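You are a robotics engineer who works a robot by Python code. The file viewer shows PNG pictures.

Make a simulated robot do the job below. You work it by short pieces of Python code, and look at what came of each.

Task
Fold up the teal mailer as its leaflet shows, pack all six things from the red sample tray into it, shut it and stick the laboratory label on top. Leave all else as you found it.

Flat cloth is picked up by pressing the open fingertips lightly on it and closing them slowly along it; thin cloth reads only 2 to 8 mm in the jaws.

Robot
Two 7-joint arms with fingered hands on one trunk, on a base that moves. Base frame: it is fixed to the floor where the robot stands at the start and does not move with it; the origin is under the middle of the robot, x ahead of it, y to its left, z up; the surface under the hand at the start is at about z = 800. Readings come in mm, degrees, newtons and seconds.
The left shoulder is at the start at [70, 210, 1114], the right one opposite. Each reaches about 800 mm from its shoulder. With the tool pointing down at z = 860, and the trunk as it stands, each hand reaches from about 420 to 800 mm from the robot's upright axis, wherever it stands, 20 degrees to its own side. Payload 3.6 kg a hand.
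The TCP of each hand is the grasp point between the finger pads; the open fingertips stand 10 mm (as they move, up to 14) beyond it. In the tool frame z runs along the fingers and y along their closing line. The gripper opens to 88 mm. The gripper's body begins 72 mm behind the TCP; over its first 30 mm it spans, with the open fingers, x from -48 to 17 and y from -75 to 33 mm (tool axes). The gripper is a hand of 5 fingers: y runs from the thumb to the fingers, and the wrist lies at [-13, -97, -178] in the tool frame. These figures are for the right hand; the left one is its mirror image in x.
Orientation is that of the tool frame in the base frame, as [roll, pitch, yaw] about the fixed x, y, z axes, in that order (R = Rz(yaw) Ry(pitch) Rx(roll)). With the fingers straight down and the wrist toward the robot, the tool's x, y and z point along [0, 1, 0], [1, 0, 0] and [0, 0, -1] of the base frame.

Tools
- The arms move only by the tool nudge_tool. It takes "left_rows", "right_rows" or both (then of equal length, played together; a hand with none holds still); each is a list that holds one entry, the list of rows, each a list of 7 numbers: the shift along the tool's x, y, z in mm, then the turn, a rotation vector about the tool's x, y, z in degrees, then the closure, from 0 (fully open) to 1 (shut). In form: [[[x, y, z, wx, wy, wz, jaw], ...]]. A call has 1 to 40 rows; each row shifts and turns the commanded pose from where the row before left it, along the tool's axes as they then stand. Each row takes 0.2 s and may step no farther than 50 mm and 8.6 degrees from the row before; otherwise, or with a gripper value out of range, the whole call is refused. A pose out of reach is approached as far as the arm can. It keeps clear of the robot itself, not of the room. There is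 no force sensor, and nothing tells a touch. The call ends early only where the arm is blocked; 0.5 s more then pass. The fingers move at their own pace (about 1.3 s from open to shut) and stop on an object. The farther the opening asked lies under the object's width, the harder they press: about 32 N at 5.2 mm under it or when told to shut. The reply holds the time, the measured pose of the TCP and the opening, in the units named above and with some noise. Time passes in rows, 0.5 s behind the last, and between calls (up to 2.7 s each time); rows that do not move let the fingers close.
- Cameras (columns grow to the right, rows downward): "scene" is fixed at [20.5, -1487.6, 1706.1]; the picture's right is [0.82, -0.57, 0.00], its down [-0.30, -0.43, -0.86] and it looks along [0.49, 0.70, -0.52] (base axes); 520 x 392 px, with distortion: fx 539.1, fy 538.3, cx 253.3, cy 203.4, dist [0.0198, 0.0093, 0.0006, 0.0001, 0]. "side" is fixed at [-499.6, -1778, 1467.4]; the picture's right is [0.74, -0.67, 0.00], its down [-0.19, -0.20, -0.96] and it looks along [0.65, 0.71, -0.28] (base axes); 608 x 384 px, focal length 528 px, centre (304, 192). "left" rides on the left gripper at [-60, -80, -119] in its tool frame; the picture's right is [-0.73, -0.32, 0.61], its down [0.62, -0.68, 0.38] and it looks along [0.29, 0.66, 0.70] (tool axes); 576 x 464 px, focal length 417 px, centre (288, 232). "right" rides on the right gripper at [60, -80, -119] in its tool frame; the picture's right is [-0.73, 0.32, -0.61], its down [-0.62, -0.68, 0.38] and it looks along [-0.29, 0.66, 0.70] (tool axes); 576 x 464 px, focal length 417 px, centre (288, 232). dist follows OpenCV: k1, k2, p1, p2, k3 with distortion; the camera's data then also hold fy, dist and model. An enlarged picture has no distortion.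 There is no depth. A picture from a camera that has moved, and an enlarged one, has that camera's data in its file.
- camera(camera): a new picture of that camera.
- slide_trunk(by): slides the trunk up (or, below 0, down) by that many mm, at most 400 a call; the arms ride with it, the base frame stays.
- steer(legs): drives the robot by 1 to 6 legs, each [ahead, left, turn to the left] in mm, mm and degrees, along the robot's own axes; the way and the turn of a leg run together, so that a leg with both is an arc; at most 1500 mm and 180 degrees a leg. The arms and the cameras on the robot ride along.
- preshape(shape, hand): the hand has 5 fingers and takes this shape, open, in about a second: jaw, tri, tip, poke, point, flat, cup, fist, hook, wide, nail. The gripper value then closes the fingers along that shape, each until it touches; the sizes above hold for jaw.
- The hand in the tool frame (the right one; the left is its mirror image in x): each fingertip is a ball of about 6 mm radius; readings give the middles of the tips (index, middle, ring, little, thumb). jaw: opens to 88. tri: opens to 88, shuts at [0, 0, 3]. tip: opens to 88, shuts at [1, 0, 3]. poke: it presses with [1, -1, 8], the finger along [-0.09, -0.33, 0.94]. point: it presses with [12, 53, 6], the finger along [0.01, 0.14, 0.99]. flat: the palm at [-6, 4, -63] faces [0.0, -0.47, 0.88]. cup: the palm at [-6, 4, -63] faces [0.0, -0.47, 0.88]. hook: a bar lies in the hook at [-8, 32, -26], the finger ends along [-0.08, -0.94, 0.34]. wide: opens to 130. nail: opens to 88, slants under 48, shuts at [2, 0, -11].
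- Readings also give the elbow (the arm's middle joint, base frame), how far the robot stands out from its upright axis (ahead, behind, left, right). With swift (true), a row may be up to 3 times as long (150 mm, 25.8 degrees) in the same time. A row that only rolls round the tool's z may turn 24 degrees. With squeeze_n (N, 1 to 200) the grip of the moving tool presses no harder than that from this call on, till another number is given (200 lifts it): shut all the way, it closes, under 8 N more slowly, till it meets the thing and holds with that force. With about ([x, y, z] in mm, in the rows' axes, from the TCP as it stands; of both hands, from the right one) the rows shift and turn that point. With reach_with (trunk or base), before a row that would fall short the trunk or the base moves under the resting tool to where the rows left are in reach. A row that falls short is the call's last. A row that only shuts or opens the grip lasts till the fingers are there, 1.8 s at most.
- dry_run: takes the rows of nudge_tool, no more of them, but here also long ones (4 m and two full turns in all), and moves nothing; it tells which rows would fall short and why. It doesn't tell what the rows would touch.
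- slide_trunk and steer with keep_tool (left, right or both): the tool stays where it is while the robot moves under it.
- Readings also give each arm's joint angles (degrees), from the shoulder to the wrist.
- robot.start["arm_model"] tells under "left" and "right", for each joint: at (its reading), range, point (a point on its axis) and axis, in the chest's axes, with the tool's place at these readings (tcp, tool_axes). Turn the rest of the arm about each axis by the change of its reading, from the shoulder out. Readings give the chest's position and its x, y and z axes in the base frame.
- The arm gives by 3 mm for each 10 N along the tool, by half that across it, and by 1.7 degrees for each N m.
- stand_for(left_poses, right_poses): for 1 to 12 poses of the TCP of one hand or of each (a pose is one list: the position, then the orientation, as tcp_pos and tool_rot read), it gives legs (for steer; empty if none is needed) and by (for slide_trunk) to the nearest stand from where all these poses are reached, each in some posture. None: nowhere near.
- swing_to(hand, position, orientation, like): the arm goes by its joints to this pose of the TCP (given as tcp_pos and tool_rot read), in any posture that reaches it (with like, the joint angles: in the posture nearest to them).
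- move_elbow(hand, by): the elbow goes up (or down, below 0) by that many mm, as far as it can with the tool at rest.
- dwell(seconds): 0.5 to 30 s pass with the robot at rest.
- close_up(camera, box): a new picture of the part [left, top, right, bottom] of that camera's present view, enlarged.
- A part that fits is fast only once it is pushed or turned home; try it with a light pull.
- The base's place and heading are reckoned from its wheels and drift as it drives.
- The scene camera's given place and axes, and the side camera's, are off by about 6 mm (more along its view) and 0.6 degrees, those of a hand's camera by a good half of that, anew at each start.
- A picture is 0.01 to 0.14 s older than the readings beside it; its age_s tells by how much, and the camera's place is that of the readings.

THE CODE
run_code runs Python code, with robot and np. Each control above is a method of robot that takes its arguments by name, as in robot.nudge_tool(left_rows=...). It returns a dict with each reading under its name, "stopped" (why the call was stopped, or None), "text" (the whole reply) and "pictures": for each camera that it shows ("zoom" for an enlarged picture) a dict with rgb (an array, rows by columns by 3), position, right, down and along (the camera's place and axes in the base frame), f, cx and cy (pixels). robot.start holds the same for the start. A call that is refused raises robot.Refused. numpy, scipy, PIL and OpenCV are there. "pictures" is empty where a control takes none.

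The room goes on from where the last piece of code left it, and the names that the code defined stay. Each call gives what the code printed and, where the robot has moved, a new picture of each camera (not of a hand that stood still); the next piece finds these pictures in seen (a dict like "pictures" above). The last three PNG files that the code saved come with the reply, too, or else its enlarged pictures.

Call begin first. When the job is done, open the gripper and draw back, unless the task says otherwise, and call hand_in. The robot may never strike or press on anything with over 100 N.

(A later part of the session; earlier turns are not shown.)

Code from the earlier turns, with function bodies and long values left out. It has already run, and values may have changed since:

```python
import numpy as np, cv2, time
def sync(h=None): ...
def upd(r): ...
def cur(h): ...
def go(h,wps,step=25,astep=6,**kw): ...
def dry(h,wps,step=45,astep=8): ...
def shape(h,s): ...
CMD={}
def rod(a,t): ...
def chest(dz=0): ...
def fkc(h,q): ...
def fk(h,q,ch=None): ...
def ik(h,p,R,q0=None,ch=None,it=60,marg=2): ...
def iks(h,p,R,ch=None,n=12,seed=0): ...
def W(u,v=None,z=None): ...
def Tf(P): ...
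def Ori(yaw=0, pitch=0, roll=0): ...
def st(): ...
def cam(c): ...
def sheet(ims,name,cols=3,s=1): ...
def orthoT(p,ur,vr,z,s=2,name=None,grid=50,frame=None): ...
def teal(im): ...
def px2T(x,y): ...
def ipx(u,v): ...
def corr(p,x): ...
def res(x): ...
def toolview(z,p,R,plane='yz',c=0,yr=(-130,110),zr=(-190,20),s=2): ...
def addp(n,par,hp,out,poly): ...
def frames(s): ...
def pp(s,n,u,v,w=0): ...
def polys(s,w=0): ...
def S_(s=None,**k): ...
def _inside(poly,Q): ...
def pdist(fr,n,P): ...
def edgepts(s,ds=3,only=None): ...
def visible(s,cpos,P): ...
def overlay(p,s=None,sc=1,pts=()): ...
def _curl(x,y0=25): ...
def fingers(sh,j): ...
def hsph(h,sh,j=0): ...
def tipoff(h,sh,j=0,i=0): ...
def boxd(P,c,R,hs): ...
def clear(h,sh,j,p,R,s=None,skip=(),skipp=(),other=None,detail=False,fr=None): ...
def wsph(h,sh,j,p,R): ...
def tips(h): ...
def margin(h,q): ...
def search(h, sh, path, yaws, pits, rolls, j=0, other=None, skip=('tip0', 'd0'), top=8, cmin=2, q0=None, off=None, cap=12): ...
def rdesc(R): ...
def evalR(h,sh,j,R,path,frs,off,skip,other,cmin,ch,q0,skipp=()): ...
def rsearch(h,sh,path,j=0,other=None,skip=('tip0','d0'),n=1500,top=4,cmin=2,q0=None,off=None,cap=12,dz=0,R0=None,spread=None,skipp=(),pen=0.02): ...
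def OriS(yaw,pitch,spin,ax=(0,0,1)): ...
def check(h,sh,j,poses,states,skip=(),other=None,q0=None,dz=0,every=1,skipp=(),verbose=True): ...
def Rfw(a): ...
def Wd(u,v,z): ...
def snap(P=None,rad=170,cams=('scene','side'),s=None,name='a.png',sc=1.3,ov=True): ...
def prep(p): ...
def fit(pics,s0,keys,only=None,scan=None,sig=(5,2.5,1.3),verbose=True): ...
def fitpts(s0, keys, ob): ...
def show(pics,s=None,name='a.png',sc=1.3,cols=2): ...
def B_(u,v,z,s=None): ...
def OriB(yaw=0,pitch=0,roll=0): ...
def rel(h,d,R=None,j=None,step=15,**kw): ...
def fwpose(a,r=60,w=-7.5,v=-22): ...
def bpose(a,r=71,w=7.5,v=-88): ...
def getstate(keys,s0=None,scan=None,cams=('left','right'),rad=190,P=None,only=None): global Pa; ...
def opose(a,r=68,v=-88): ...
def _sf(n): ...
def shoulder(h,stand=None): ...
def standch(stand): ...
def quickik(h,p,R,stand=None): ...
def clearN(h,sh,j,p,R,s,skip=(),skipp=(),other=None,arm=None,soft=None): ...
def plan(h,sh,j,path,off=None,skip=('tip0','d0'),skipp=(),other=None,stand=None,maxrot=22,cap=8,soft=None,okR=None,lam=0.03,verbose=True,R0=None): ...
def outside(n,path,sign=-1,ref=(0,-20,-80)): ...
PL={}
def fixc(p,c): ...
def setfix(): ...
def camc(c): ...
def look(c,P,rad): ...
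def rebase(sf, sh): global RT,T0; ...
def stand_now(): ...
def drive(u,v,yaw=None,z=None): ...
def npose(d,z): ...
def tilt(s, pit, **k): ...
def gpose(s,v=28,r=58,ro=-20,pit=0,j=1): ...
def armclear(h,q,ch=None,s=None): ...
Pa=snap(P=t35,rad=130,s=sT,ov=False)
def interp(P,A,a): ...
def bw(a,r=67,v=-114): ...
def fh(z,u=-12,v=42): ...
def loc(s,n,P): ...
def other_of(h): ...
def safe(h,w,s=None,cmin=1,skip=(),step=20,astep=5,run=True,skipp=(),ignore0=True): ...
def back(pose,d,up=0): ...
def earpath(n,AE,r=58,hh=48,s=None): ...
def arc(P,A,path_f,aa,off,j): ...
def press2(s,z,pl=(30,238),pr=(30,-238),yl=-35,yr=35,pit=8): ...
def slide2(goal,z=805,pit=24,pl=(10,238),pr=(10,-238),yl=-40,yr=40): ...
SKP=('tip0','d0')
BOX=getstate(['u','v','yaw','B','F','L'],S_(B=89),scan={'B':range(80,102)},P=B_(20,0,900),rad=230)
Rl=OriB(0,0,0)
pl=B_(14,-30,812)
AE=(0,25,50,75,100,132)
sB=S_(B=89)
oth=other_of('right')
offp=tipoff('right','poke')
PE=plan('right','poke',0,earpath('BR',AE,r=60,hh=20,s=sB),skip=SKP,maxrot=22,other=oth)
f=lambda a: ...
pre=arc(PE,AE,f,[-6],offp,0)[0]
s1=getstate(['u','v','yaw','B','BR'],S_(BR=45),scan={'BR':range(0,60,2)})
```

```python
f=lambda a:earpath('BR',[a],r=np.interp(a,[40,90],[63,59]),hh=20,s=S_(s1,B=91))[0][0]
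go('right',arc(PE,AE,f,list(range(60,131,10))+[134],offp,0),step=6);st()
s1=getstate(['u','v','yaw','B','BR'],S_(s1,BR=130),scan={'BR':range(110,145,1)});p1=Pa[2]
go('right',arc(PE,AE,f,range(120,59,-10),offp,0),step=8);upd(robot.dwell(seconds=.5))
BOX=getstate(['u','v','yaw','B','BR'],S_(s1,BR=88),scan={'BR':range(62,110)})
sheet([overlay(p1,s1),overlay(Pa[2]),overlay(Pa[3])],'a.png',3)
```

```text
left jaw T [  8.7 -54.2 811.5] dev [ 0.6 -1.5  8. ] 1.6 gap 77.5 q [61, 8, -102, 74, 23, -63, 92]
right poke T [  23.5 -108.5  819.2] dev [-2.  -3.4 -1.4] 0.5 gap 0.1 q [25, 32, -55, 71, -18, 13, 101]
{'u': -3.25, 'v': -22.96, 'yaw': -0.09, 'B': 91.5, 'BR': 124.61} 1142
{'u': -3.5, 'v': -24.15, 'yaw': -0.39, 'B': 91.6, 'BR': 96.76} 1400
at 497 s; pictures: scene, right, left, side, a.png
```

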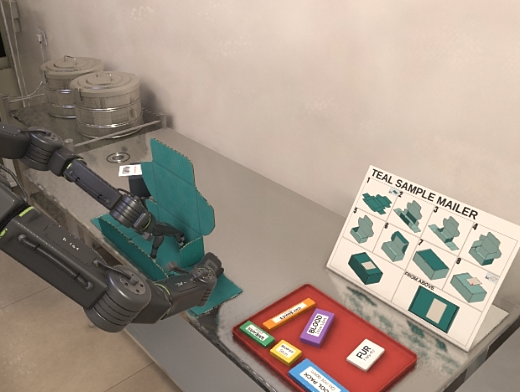

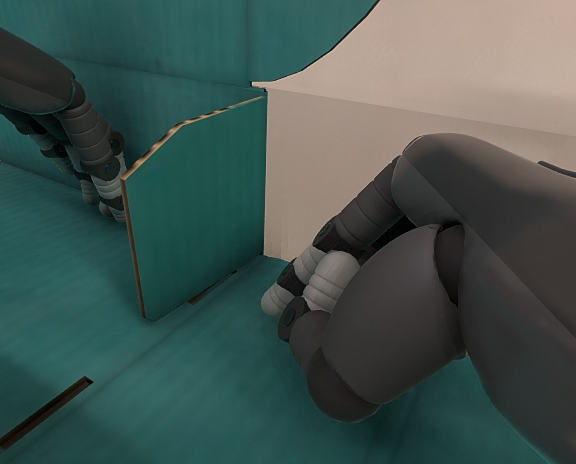

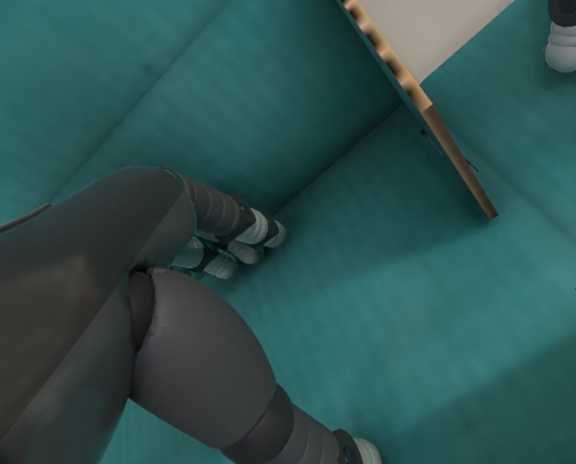

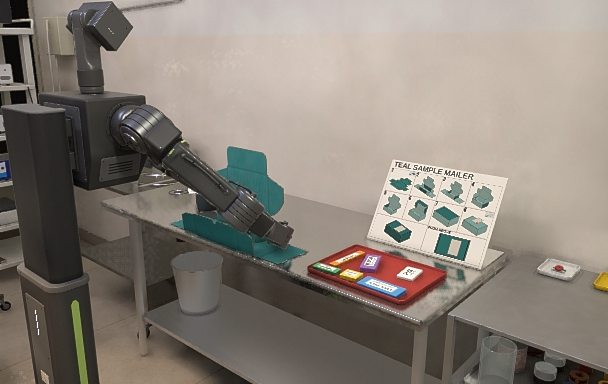

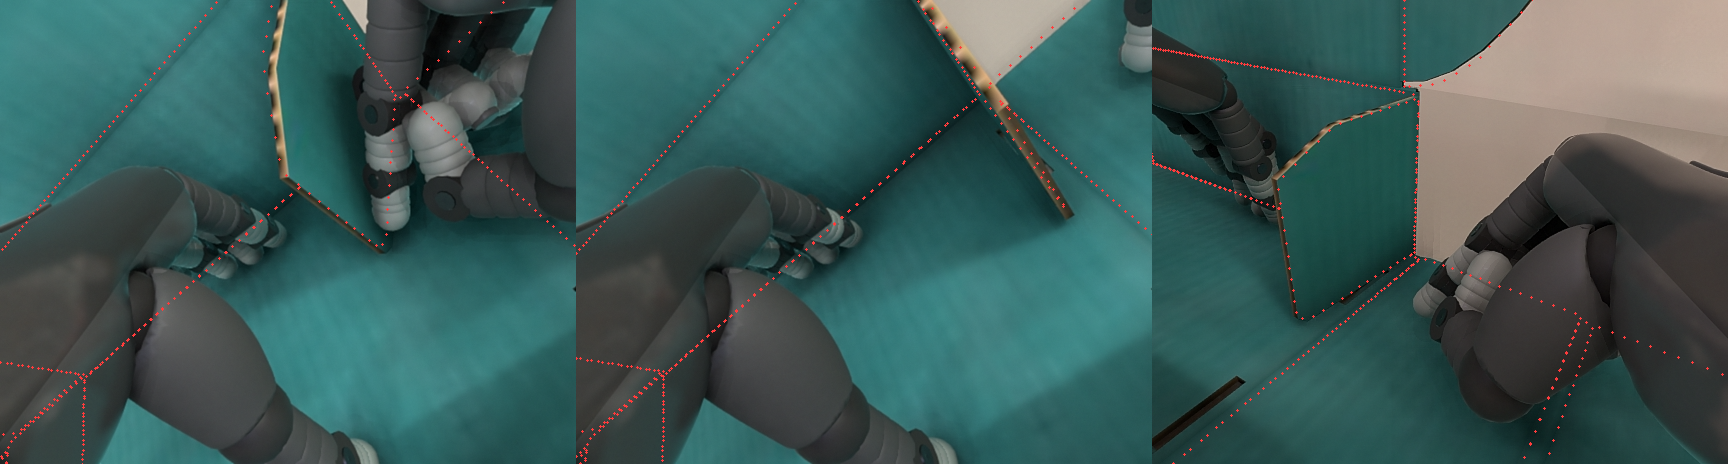

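```python
oth=other_of('right')
AE=(0,25,50,75,100,128)
PE=plan('right','poke',0,earpath('FR',AE,r=61,hh=17),skip=SKP,maxrot=22,other=oth)
f=lambda a:earpath('FR',[a],r=np.interp(a,[40,90],[63,59]),hh=17)[0][0]
pre=arc(PE,AE,f,[-8],offp,0)[0];c0=cur('right')
safe('right',[(c0[0]+Wd(0,-70,35),None,0),(pre[0]+Wd(-15,-70,40),pre[1],0),(pre[0]+Wd(-8,-25,0),pre[1],0),pre],cmin=0)
print(dry('right',arc(PE,AE,f,range(0,133,22),offp,0)))
go('right',arc(PE,AE,f,range(0,51,10),offp,0),step=6);st()
s1=getstate(['u','v','yaw','F','FR'],S_(FR=45),scan={'FR':range(0,60,2),'F':range(78,100)});show(Pa,s1,sc=.8,cols=4)
```

```text
right poke 0 clear [5, 6, 7, 8, 8, 4] reach [34, 35, 35, 31, 28, 26] rot [4, 6, 4, 4, 5]
     z[0.67, 0.59, -0.45] y[0.56, -0.01, 0.83] -> z[0.47, 0.7, -0.54] y[0.68, 0.1, 0.72] -> z[0.36, 0.78, -0.52] y[0.66, 0.18, 0.73]
safe right (8.0, 'table', 'f3') 39/40 arm (65, 'tray') 
every row is in reach
right fingertips at the last pose, as now bent (base frame): [[485.0, -383.0, 823.0], [479.0, -423.0, 837.0], [485.0, -436.0, 833.0], [491.0, -445.0, 830.0], [472.0, -412.0, 841.0]]
left jaw T [  8.4 -54.2 811.2] dev [ 0.3 -1.5  7.7] 1.6 gap 77.0 q [61, 8, -102, 74, 23, -63, 92]
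right poke T [ -41.2 -189.8  821.4] dev [ 0.  -2.9 -2.6] 0.3 gap 0.1 q [-2, 30, -24, 77, -11, 32, 59]
{'u': -3.09, 'v': -24.21, 'yaw': -0.36, 'F': 84.01, 'FR': 47.72} 1258
at 507 s; pictures: scene, right, side, a.png
```

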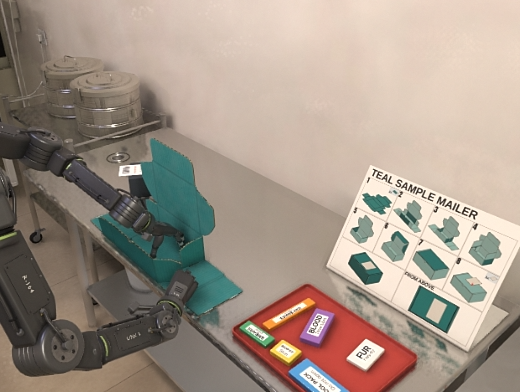

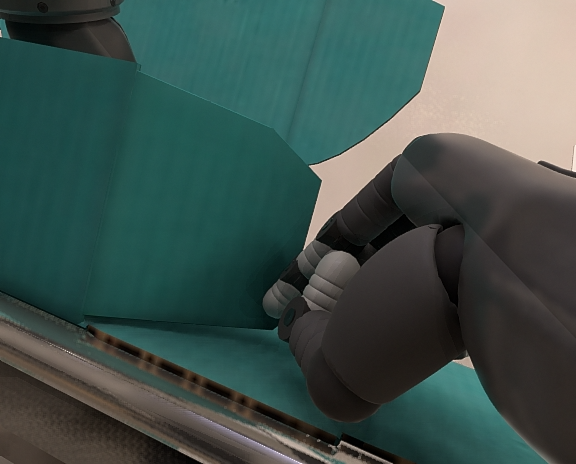

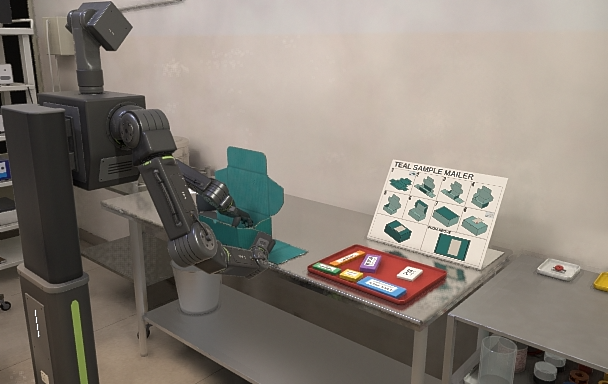

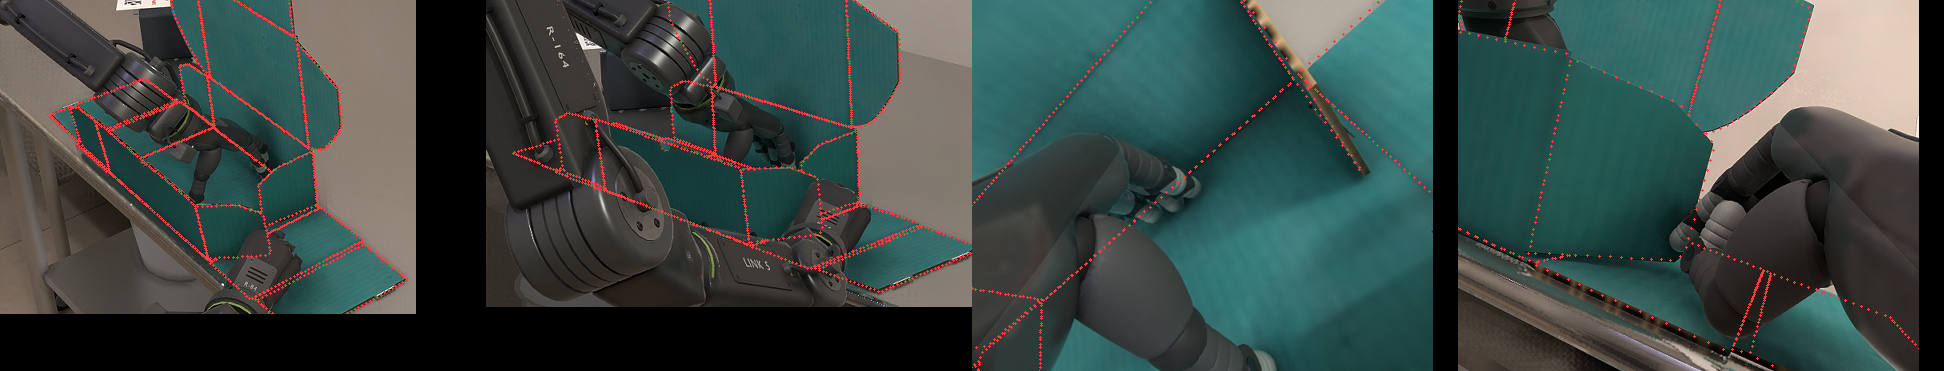

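```python
BOX=S_(s1,FR=0)
f=lambda a:earpath('FR',[a],r=np.interp(a,[40,90],[62,58]),hh=20)[0][0]
go('right',arc(PE,AE,f,list(range(60,131,10)),offp,0),step=6);st()
s1=getstate(['u','v','yaw','F','FR'],S_(s1,FR=124),scan={'FR':range(110,145,1)});p1=Pa[0]
go('right',arc(PE,AE,f,range(120,59,-10),offp,0),step=8);upd(robot.dwell(seconds=.5))
BOX=getstate(['u','v','yaw','F','FR','BR'],S_(s1,FR=88),scan={'FR':range(62,110)})
sheet([overlay(p1,s1),overlay(Pa[0]),overlay(Pa[3])],'a.png',3)
```

```text
left jaw T [  8.5 -54.2 811. ] dev [ 0.4 -1.5  7.5] 1.4 gap 77.0 q [61, 8, -102, 74, 23, -63, 92]
right poke T [ -34.9 -111.2  824.5] dev [-1.8 -1.4 -2.2] 0.1 gap 0.1 q [9, 28, -37, 71, -14, 36, 66]
{'u': -3.52, 'v': -24.08, 'yaw': -0.53, 'F': 82.68, 'FR': 129.75} 1230
{'u': -2.7, 'v': -23.2, 'yaw': -0.6, 'F': 83.87, 'FR': 95.01, 'BR': 97.05} 1385
at 519 s; pictures: scene, right, side, a.png
```

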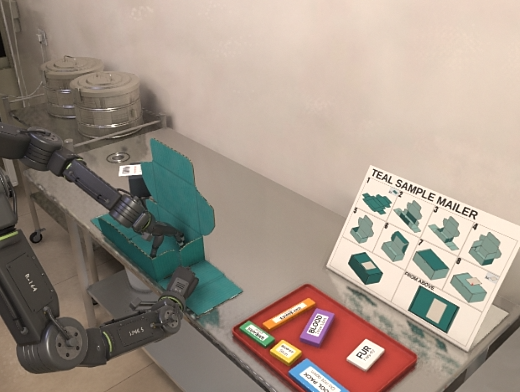

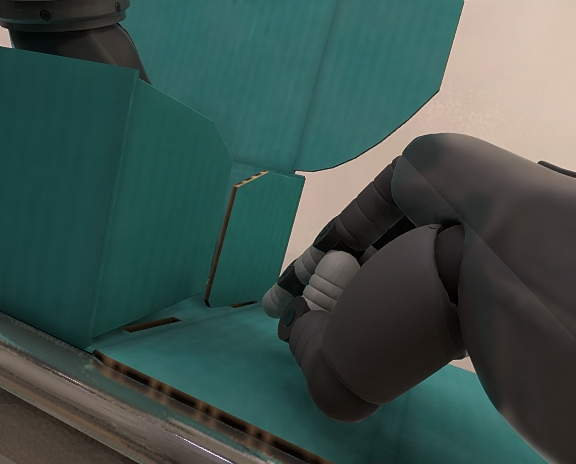

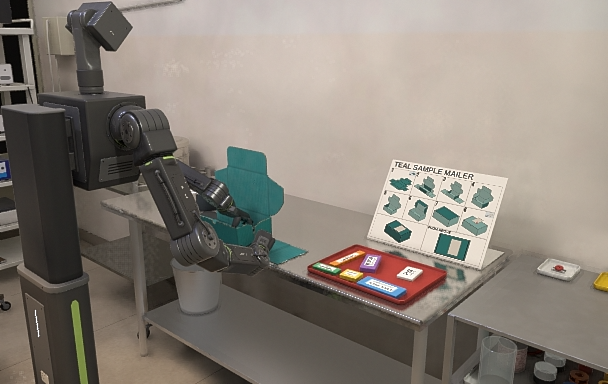

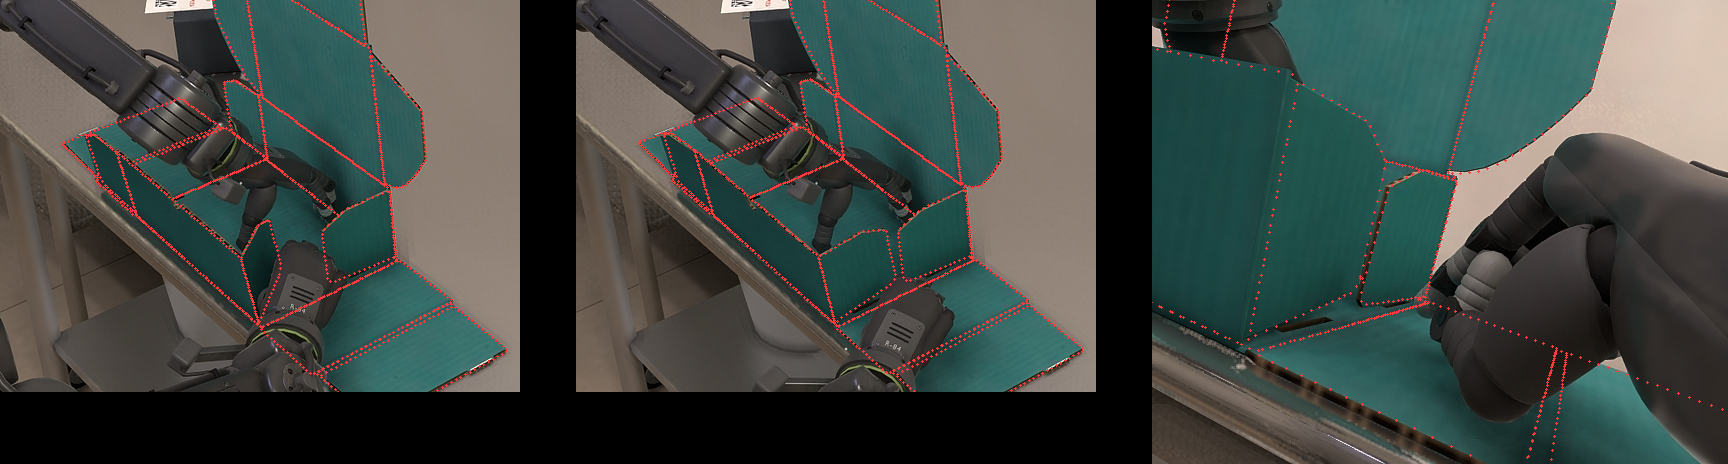

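```python
path=[(pp(S_(F=a),'F',-77-55,-85,-7.5),S_(F=a)) for a in (84,92)]
PT=plan('right','poke',0,path,skip=SKP,R0=CMD['right'][1],other=oth);R=PT[0][1];c0=cur('right')
pre=(PT[0][0]+Wd(-12,0,0),R,0)
safe('right',[(c0[0]+Wd(-25,-25,20),None,0),(c0[0]+Wd(-85,-10,35),R,0),pre])
go('right',PT,step=4);go('right',[(PT[1][0]+Wd(-30,-10,0),R,0)],step=10)
BOX=getstate(['u','v','yaw','F','FR','BR'],S_(F=89),scan={'F':range(80,96)})
c0=cur('right');safe('right',[(c0[0]+Wd(-20,-130,60),None,0),(W(-80,-250,970),Ori(25,15),0)]);shape('right','jaw')
rel('left',(-4,0,16),step=6)
safe('left',[(B_(2,-20,890),None,0),(B_(0,-10,950),None,0),(W(-40,180,970),Ori(-25,15),0),(W(-60,280,970),Ori(-50,35),0)],cmin=0);shape('left','poke')
BOX=getstate(['u','v','yaw','F','B','FR','BR'],BOX)
```

```text
right poke 0 clear [8, 8] reach [28, 29] rot [0]
     z[0.88, 0.42, -0.21] y[0.38, -0.36, 0.85] -> z[0.88, 0.42, -0.21] y[0.38, -0.36, 0.85] -> z[0.88, 0.42, -0.21] y[0.38, -0.36, 0.85]
safe right (11.8, 'F', 'tip0') 24/25 arm (67, 'table') 
{'u': -3.15, 'v': -23.77, 'yaw': -0.25, 'F': 91.6, 'FR': 95.54, 'BR': 94.81} 1604
safe right (30.7, 'F', 'tip0') 0/37 arm (174, 'table') 
safe left (6.5, 'B', 'f1') 0/58 arm (82, 'F') 
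{'u': -4.19, 'v': -23.26, 'yaw': -0.46, 'F': 90.37, 'B': 90.99, 'FR': 92.9, 'BR': 95.14} 2263
at 546 s; pictures: scene, right, left, side, 570_zoom.png, 580_zoom.png, 581_zoom.png
```

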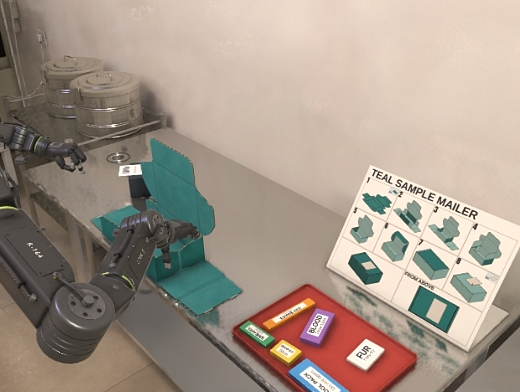

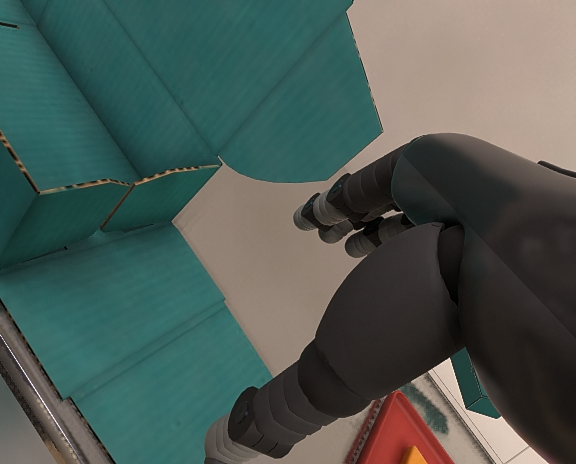

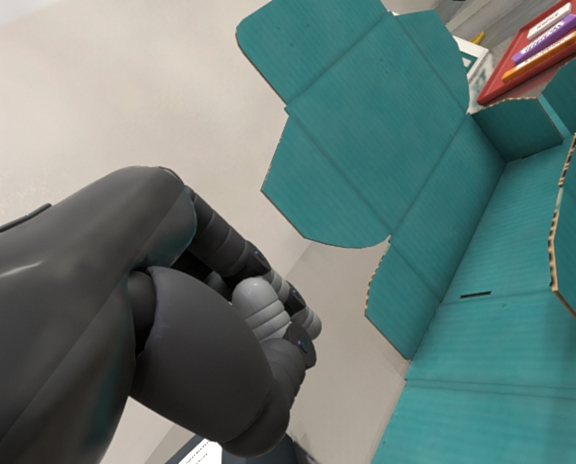

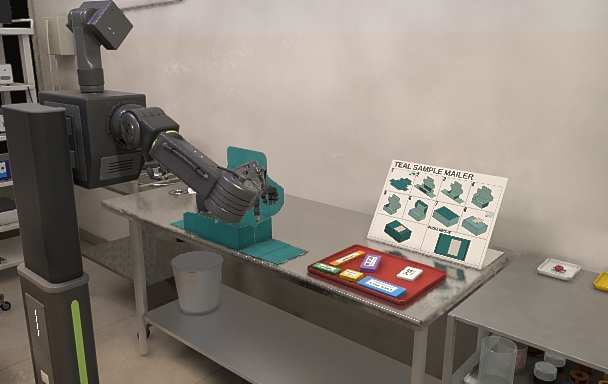

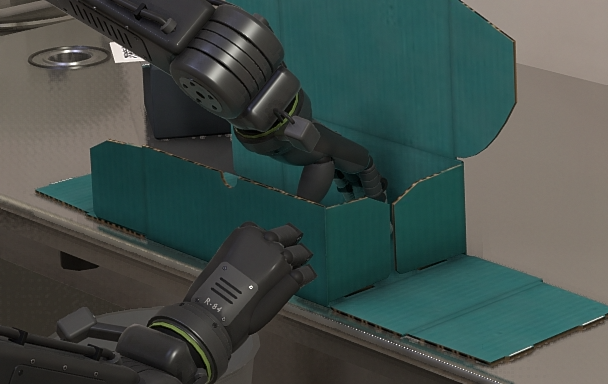

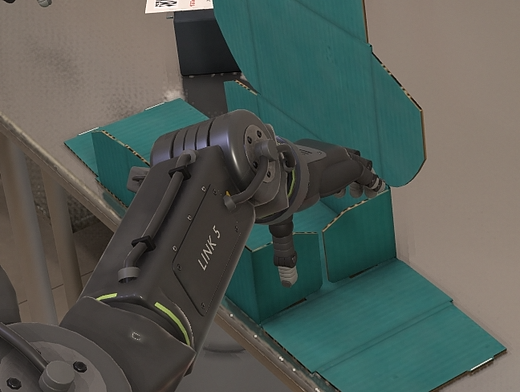

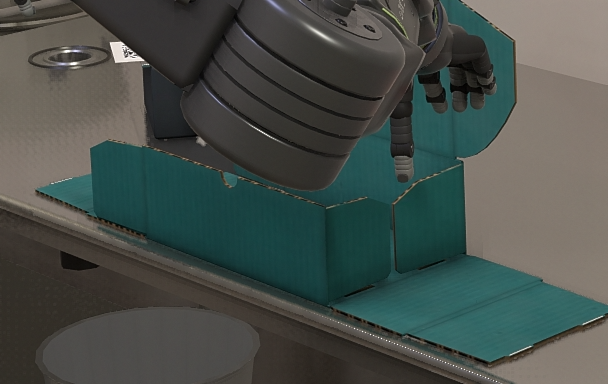

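```python
Rl=OriB(0,0,0)
safe('right',[(W(-40,-190,970),Ori(10,3),0),(B_(0,20,960),Rl,0),(B_(6,30,890),Rl,0),(B_(10,30,820),Rl,0)])
go('right',[(B_(11.5,30,813),Rl,0,5),(B_(11.5,30,803.5),Rl,0,2)]);st();print(loc(BOX,'base',tips('right')))
oth=other_of('left');offl=tipoff('left','poke')
PE=plan('left','poke',0,earpath('BL',AE,r=62,hh=20),skip=SKP,maxrot=22,other=oth)
f=lambda a:earpath('BL',[a],r=np.interp(a,[40,90],[63,59]),hh=19)[0][0]
pre=arc(PE,AE,f,[-6],offl,0)[0]
print(dry('left',[pre]+arc(PE,AE,f,range(0,133,22),offl,0)))
safe('left',[(pre[0]+Wd(0,45,70),pre[1],0),(pre[0]+Wd(0,28,0),pre[1],0),pre],cmin=0)
go('left',arc(PE,AE,f,range(0,51,10),offl,0),step=6);st()
s1=getstate(['u','v','yaw','B','BL'],S_(BL=45),scan={'BL':range(0,60,2)});show(Pa,s1,sc=.8,cols=4)
```

```text
safe right (4.1, 'B', 'f1') 51/52 arm (74, 'F') 
left poke T [-63.3 278.4 967.4] dev [-3.3 -1.6 -2.6] 0.5 gap 0.1 q [30, 82, -63, 102, 6, 28, 58]
right jaw T [  6.1   6.8 810.1] dev [-1.5  0.1  6.6] 1.6 gap 80.4 q [62, 10, -105, 76, 23, -62, 94]
[[ 56.5  35.1   6.7]
 [ 59.6  21.8   6.6]
 [ 60.1   7.5   9.7]
 [ 57.   -6.3  25.5]
 [-40.5  30.3   7.2]]
left poke 0 clear [4, 6, 8, 8, 6, 3] reach [7, 17, 29, 34, 35, 30] rot [2, 3, 1, 3, 5]
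     z[0.0, -0.71, -0.7] y[0.98, -0.13, 0.13] -> z[0.05, -0.66, -0.75] y[0.98, -0.12, 0.17] -> z[0.11, -0.73, -0.67] y[0.95, -0.12, 0.28]
every row is in reach
left fingertips at the last pose, as now bent (base frame): [[525.0, -217.0, 818.0], [515.0, -180.0, 838.0], [514.0, -165.0, 833.0], [514.0, -155.0, 830.0], [514.0, -192.0, 844.0]]
safe left (2.1, 'BL', 'f4') 37/38 arm (71, 'disp') 
left poke T [ 30.5 138.6 818.7] dev [-0.7 -0.9 -1.3] 0.3 gap 0.1 q [47, 45, -86, 73, -4, 8, 114]
right jaw T [  6.    7.7 810.9] dev [-1.5  1.1  7.4] 1.5 gap 78.6 q [63, 10, -105, 76, 24, -63, 94]
{'u': -3.01, 'v': -24.0, 'yaw': -0.27, 'B': 91.65, 'BL': 54.05} 1563
at 568 s; pictures: scene, right, left, side, a.png
```

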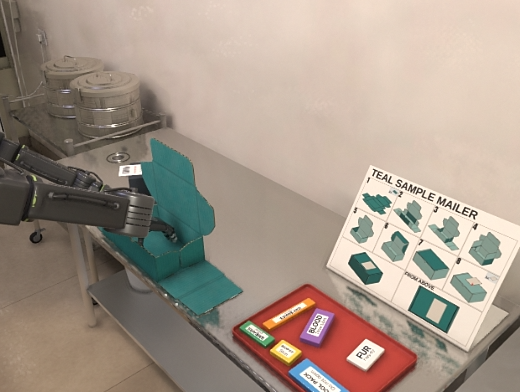

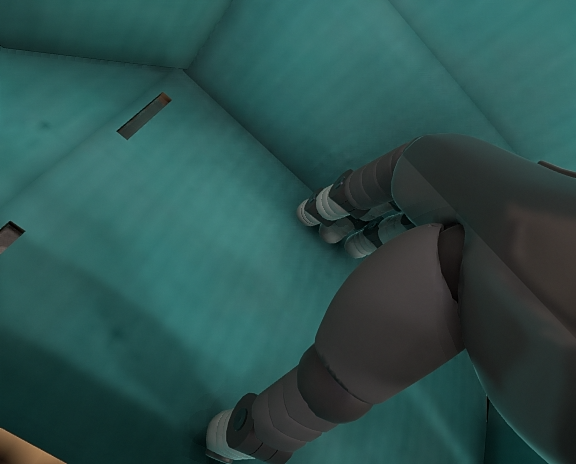

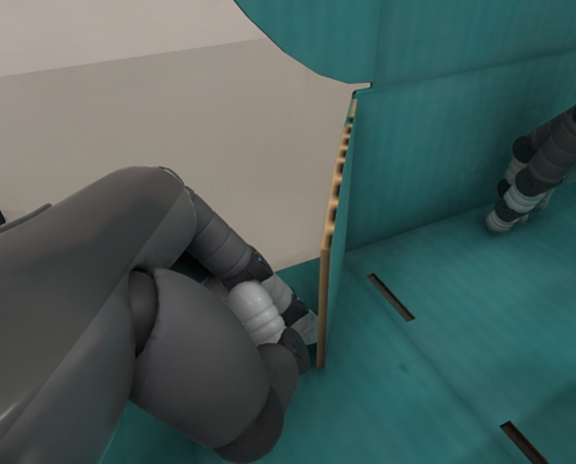

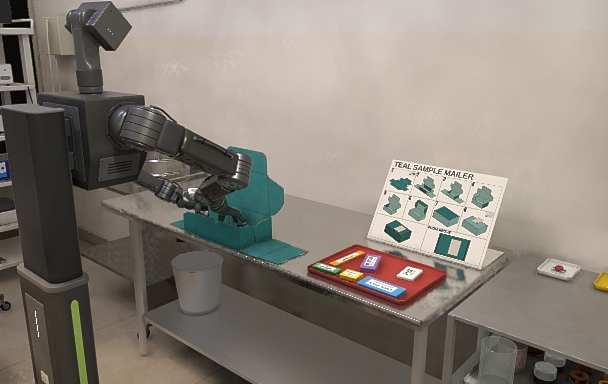

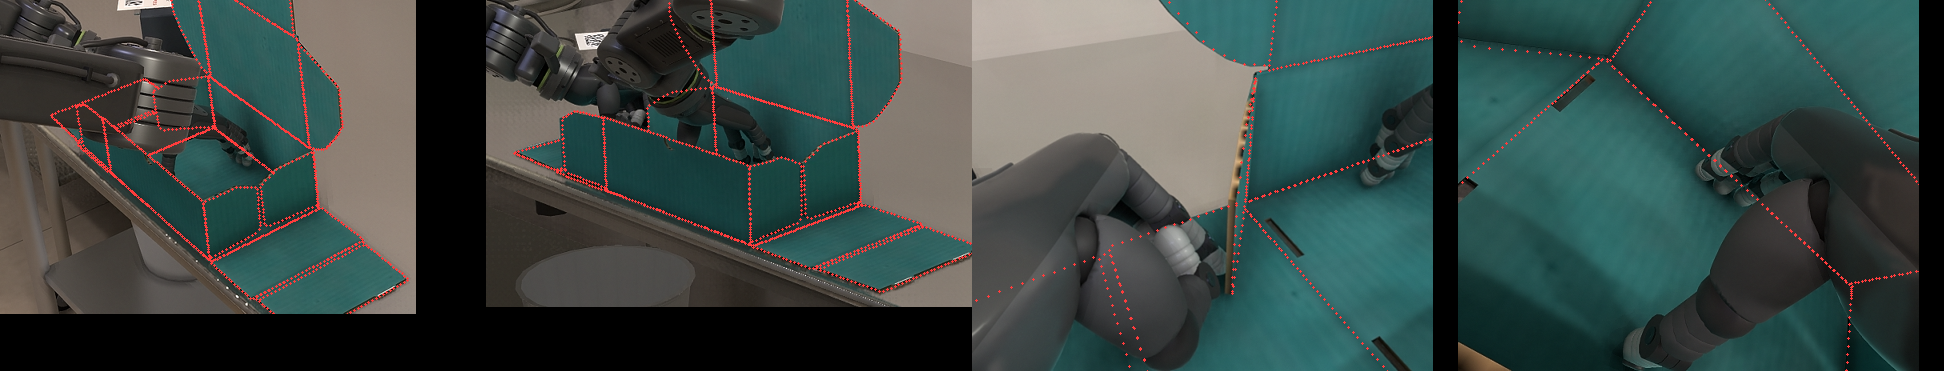

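```python
go('left',arc(PE,AE,f,list(range(60,121,10)),offl,0),step=6)
s1=getstate(['u','v','yaw','B','BL'],S_(s1,BL=120),scan={'BL':range(105,140,1)})
go('left',arc(PE,AE,f,range(110,59,-10),offl,0),step=8);upd(robot.dwell(seconds=.5))
BOX=getstate(['u','v','yaw','B','BL'],S_(s1,BL=88),scan={'BL':range(62,110)})
PE=plan('left','poke',0,earpath('FL',AE,r=61,hh=17),skip=SKP,maxrot=22,other=oth)
f=lambda a:earpath('FL',[a],r=np.interp(a,[40,90],[63,59]),hh=17)[0][0]
pre=arc(PE,AE,f,[-8],offl,0)[0];c0=cur('left')
print(dry('left',[pre]+arc(PE,AE,f,range(0,133,22),offl,0)))
safe('left',[(c0[0]+Wd(0,65,35),None,0),(pre[0]+Wd(-15,70,40),pre[1],0),(pre[0]+Wd(-8,25,0),pre[1],0),pre],cmin=0)
go('left',arc(PE,AE,f,range(0,51,10),offl,0),step=6);st()
s1=getstate(['u','v','yaw','F','FL'],S_(FL=45),scan={'FL':range(0,60,2),'F':range(78,100)});show(Pa,s1,sc=.8,cols=4)
```

```text
{'u': -2.86, 'v': -23.26, 'yaw': -0.23, 'B': 91.42, 'BL': 118.8} 1447
{'u': -2.94, 'v': -23.31, 'yaw': -0.14, 'B': 91.41, 'BL': 90.86} 1504
left poke 0 clear [5, 7, 6, 6, 5, 2] reach [41, 39, 39, 35, 31, 32] rot [5, 6, 3, 4, 3]
     z[0.59, -0.62, -0.51] y[0.64, -0.03, 0.77] -> z[0.45, -0.61, -0.65] y[0.68, -0.25, 0.7] -> z[0.46, -0.65, -0.6] y[0.6, -0.27, 0.75]
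every row is in reach
left fingertips at the last pose, as now bent (base frame): [[471.0, -223.0, 817.0], [451.0, -190.0, 836.0], [453.0, -175.0, 835.0], [455.0, -164.0, 834.0], [446.0, -203.0, 837.0]]
safe left (8.5, 'table', 'f3') 39/40 arm (90, 'FL') 
left poke T [-36.6 139.3 817. ] dev [-0.1 -0.5 -1.9] 0.2 gap 0.1 q [1, 34, -30, 81, -10, 24, 57]
right jaw T [  6.1   7.7 810.8] dev [-1.5  1.1  7.3] 1.6 gap 76.9 q [63, 10, -105, 76, 24, -63, 94]
{'u': -1.82, 'v': -22.36, 'yaw': -0.5, 'F': 89.73, 'FL': 35.94} 1425
at 590 s; pictures: scene, left, side, a.png
```

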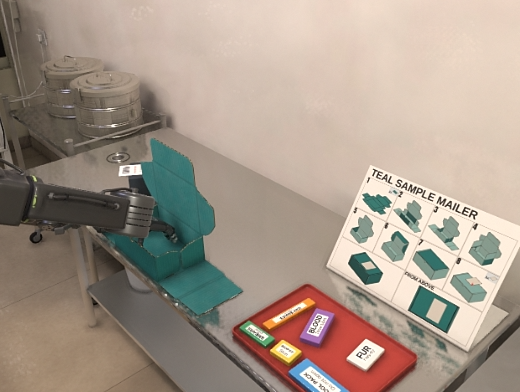

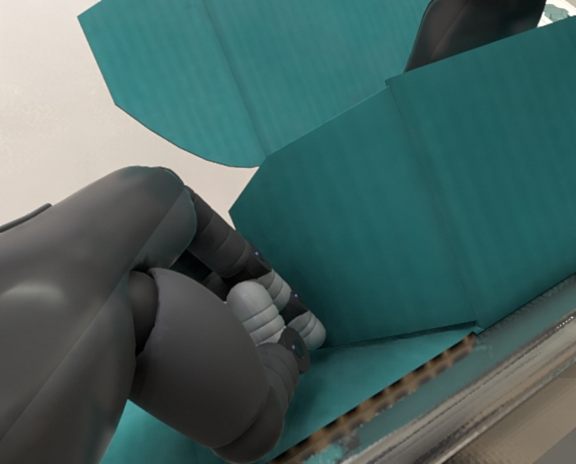

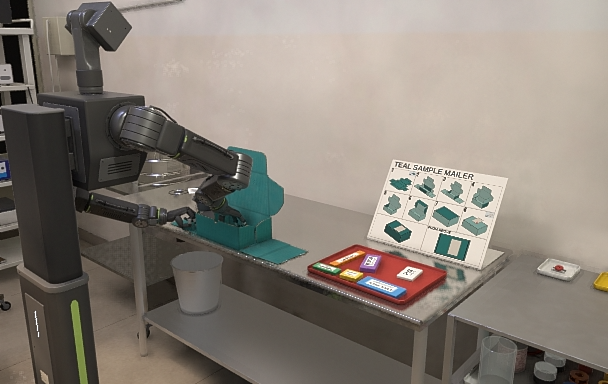

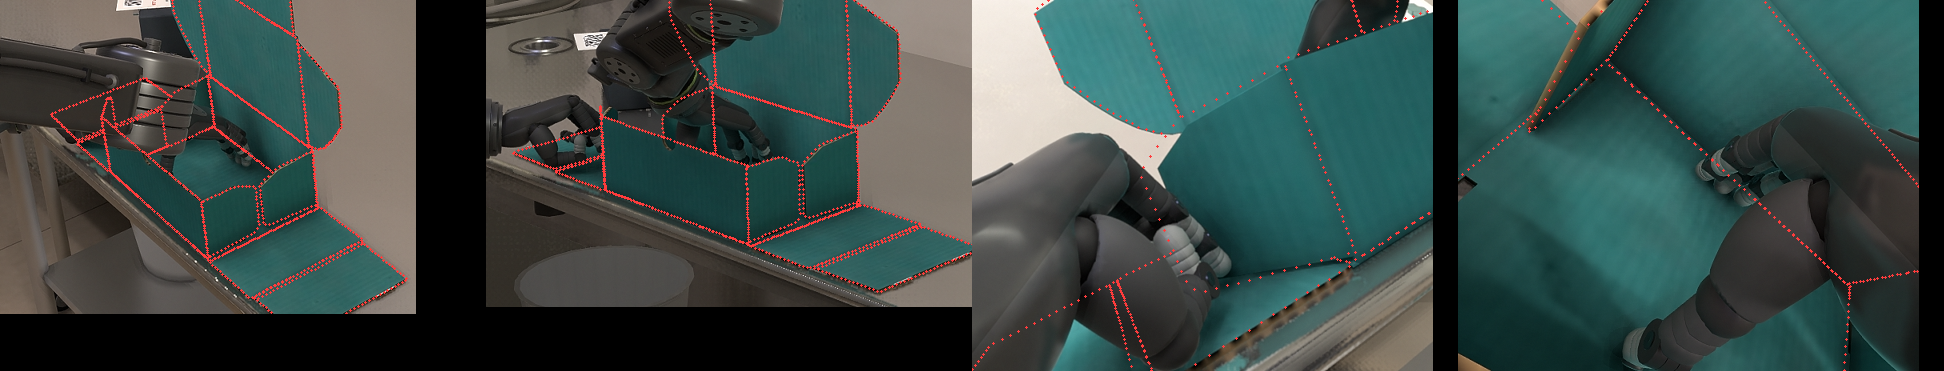

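```python
go('left',arc(PE,AE,f,list(range(60,121,10))+[123],offl,0),step=6)
s1=getstate(['u','v','yaw','F','FL'],S_(FL=120),scan={'FL':range(105,140,1)})
go('left',arc(PE,AE,f,range(110,59,-10),offl,0),step=8)
c0=cur('left');safe('left',[(c0[0]+Wd(-20,40,40),None,0),(W(-60,260,930),Ori(-55,30),0)],s=S_(FL=90),cmin=-2)
BOX=getstate(['u','v','yaw','F','FL','BL','B'],S_(FL=88),scan={'FL':range(62,110)});show(Pa,sc=.8,cols=4)
```

```text
{'u': -2.55, 'v': -23.44, 'yaw': -0.38, 'F': 86.49, 'FL': 125.25} 1405
safe left (11.4, 'SL', 'f4') 0/23 arm (65, 'table') 
{'u': -1.92, 'v': -21.61, 'yaw': -0.54, 'F': 87.75, 'FL': 82.9, 'BL': 91.63, 'B': 91.12} 1931
at 606 s; pictures: scene, left, side, a.png
```

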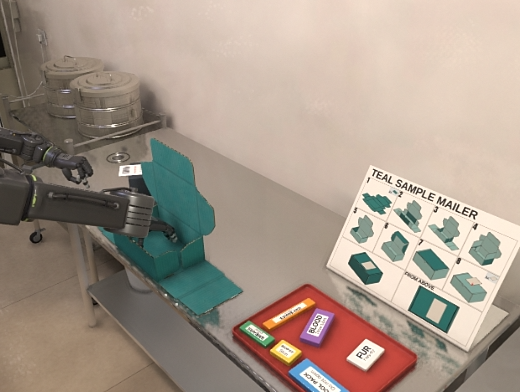

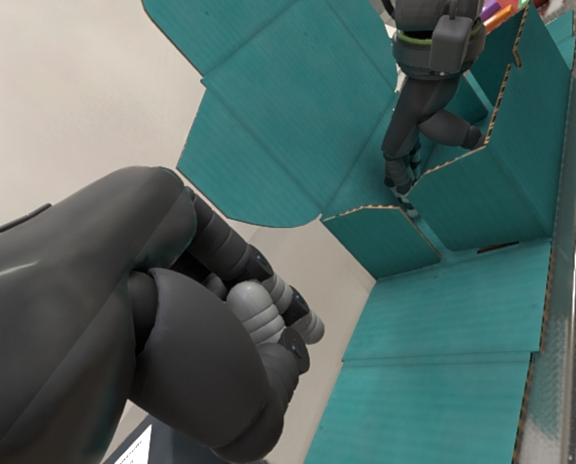

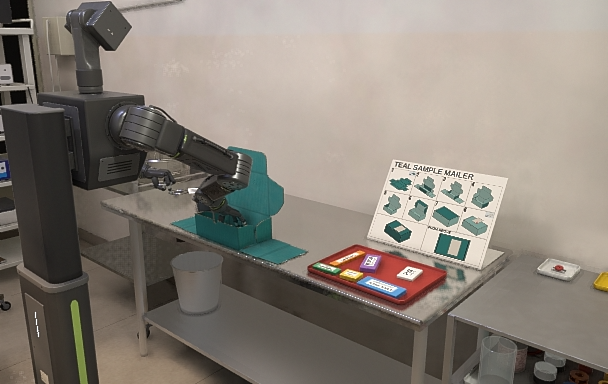

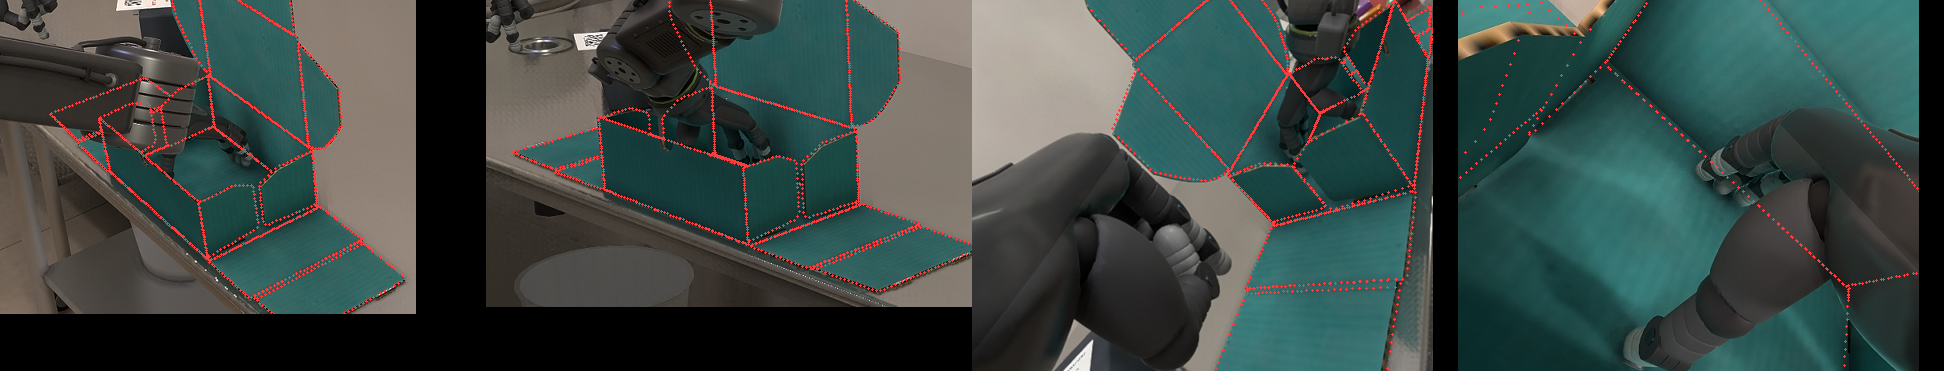

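```python
for a in (95,103):
    s1=fit(Pa,S_(FL=a),['FL','F'],only=['FL','F'],sig=(3,1.5))
show(Pa[2:],s1,sc=1.2);BOX=s1
```

```text
{'FL': 93.83, 'F': 88.43} 300
{'FL': 97.58, 'F': 88.17} 284
at 606 s; pictures: a.png
```

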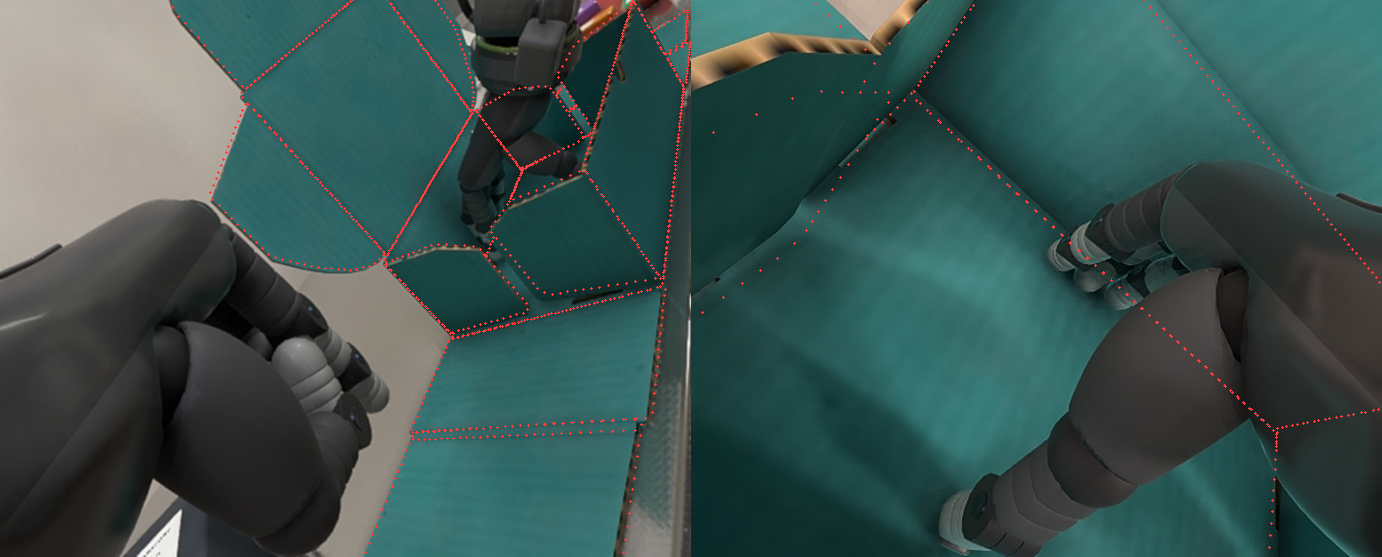

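```python
BOX.update(FL=95,u=-2.8,v=-23.3,yaw=-.3)
BOX=getstate(['B','L'],BOX,P=B_(20,0,920),rad=230,cams=('left',))
oth=other_of('left')
path=[(pp(S_(B=a),'L',285,85,7.5),S_(B=a)) for a in (BOX['B'],87.3-BOX['L']*.7)]
PT=plan('left','poke',0,path,skip=SKP,R0=Ori(-40,50),other=oth);R=PT[0][1]
pre=(PT[0][0]+Wd(-15,0,0),R,0)
safe('left',[(pre[0]+Wd(-50,70,0),R,0),pre]);go('left',PT,step=5);go('left',[(PT[1][0]+Wd(-60,30,0),R,0)],step=15)
BOX=getstate(['B','L','F'],S_(B=88),scan={'B':np.arange(82,94,.5)},P=B_(20,0,920),rad=230,cams=('left',))
c0=cur('left');safe('left',[(W(-130,260,960),Ori(-40,40),0)]);shape('left','point')
rel('right',(0,0,9),step=3);st()
p=CMD['right'][0];go('right',[(B_(-27,10,813.5),None,0)],step=6)
go('right',[(B_(-27-45,10,813.5),None,0)],step=5)
BOX=getstate(['u','v','yaw','B','F'],S_(u=BOX['u']-45),scan={'u':range(-60,-10,2)},P=B_(-30,0,880),rad=230);show(Pa,sc=.8,cols=4)
```

```text
{'B': 90.8, 'L': 2.04} 1922
left poke 0 clear [8, 8] reach [46, 40] rot [0]
     z[0.88, -0.43, -0.19] y[-0.12, -0.59, 0.8] -> z[0.89, -0.43, -0.18] y[-0.12, -0.59, 0.8] -> z[0.89, -0.43, -0.18] y[-0.12, -0.59, 0.8]
safe left (4.3, 'other', 'cam') 30/31 arm (106, 'F') 
{'B': 88.31, 'L': -0.29, 'F': 86.62} 1528
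safe left (44.7, 'other', 'cam') 0/29 arm (141, 'F') 
left point T [-128.3  258.7  956.2] dev [ 1.7 -1.3 -3.8] 0.2 gap 80.7 q [-44, 66, 9, 118, -4, 17, 54]
right jaw T [  4.7   6.1 812.3] dev [-2.9 -0.6 -0.2] 0.7 gap 87.0 q [63, 10, -105, 77, 25, -63, 93]
{'u': -57.22, 'v': -26.58, 'yaw': 3.72, 'B': 91.88, 'F': 88.74} 1769
at 632 s; pictures: scene, right, left, side, a.png
```

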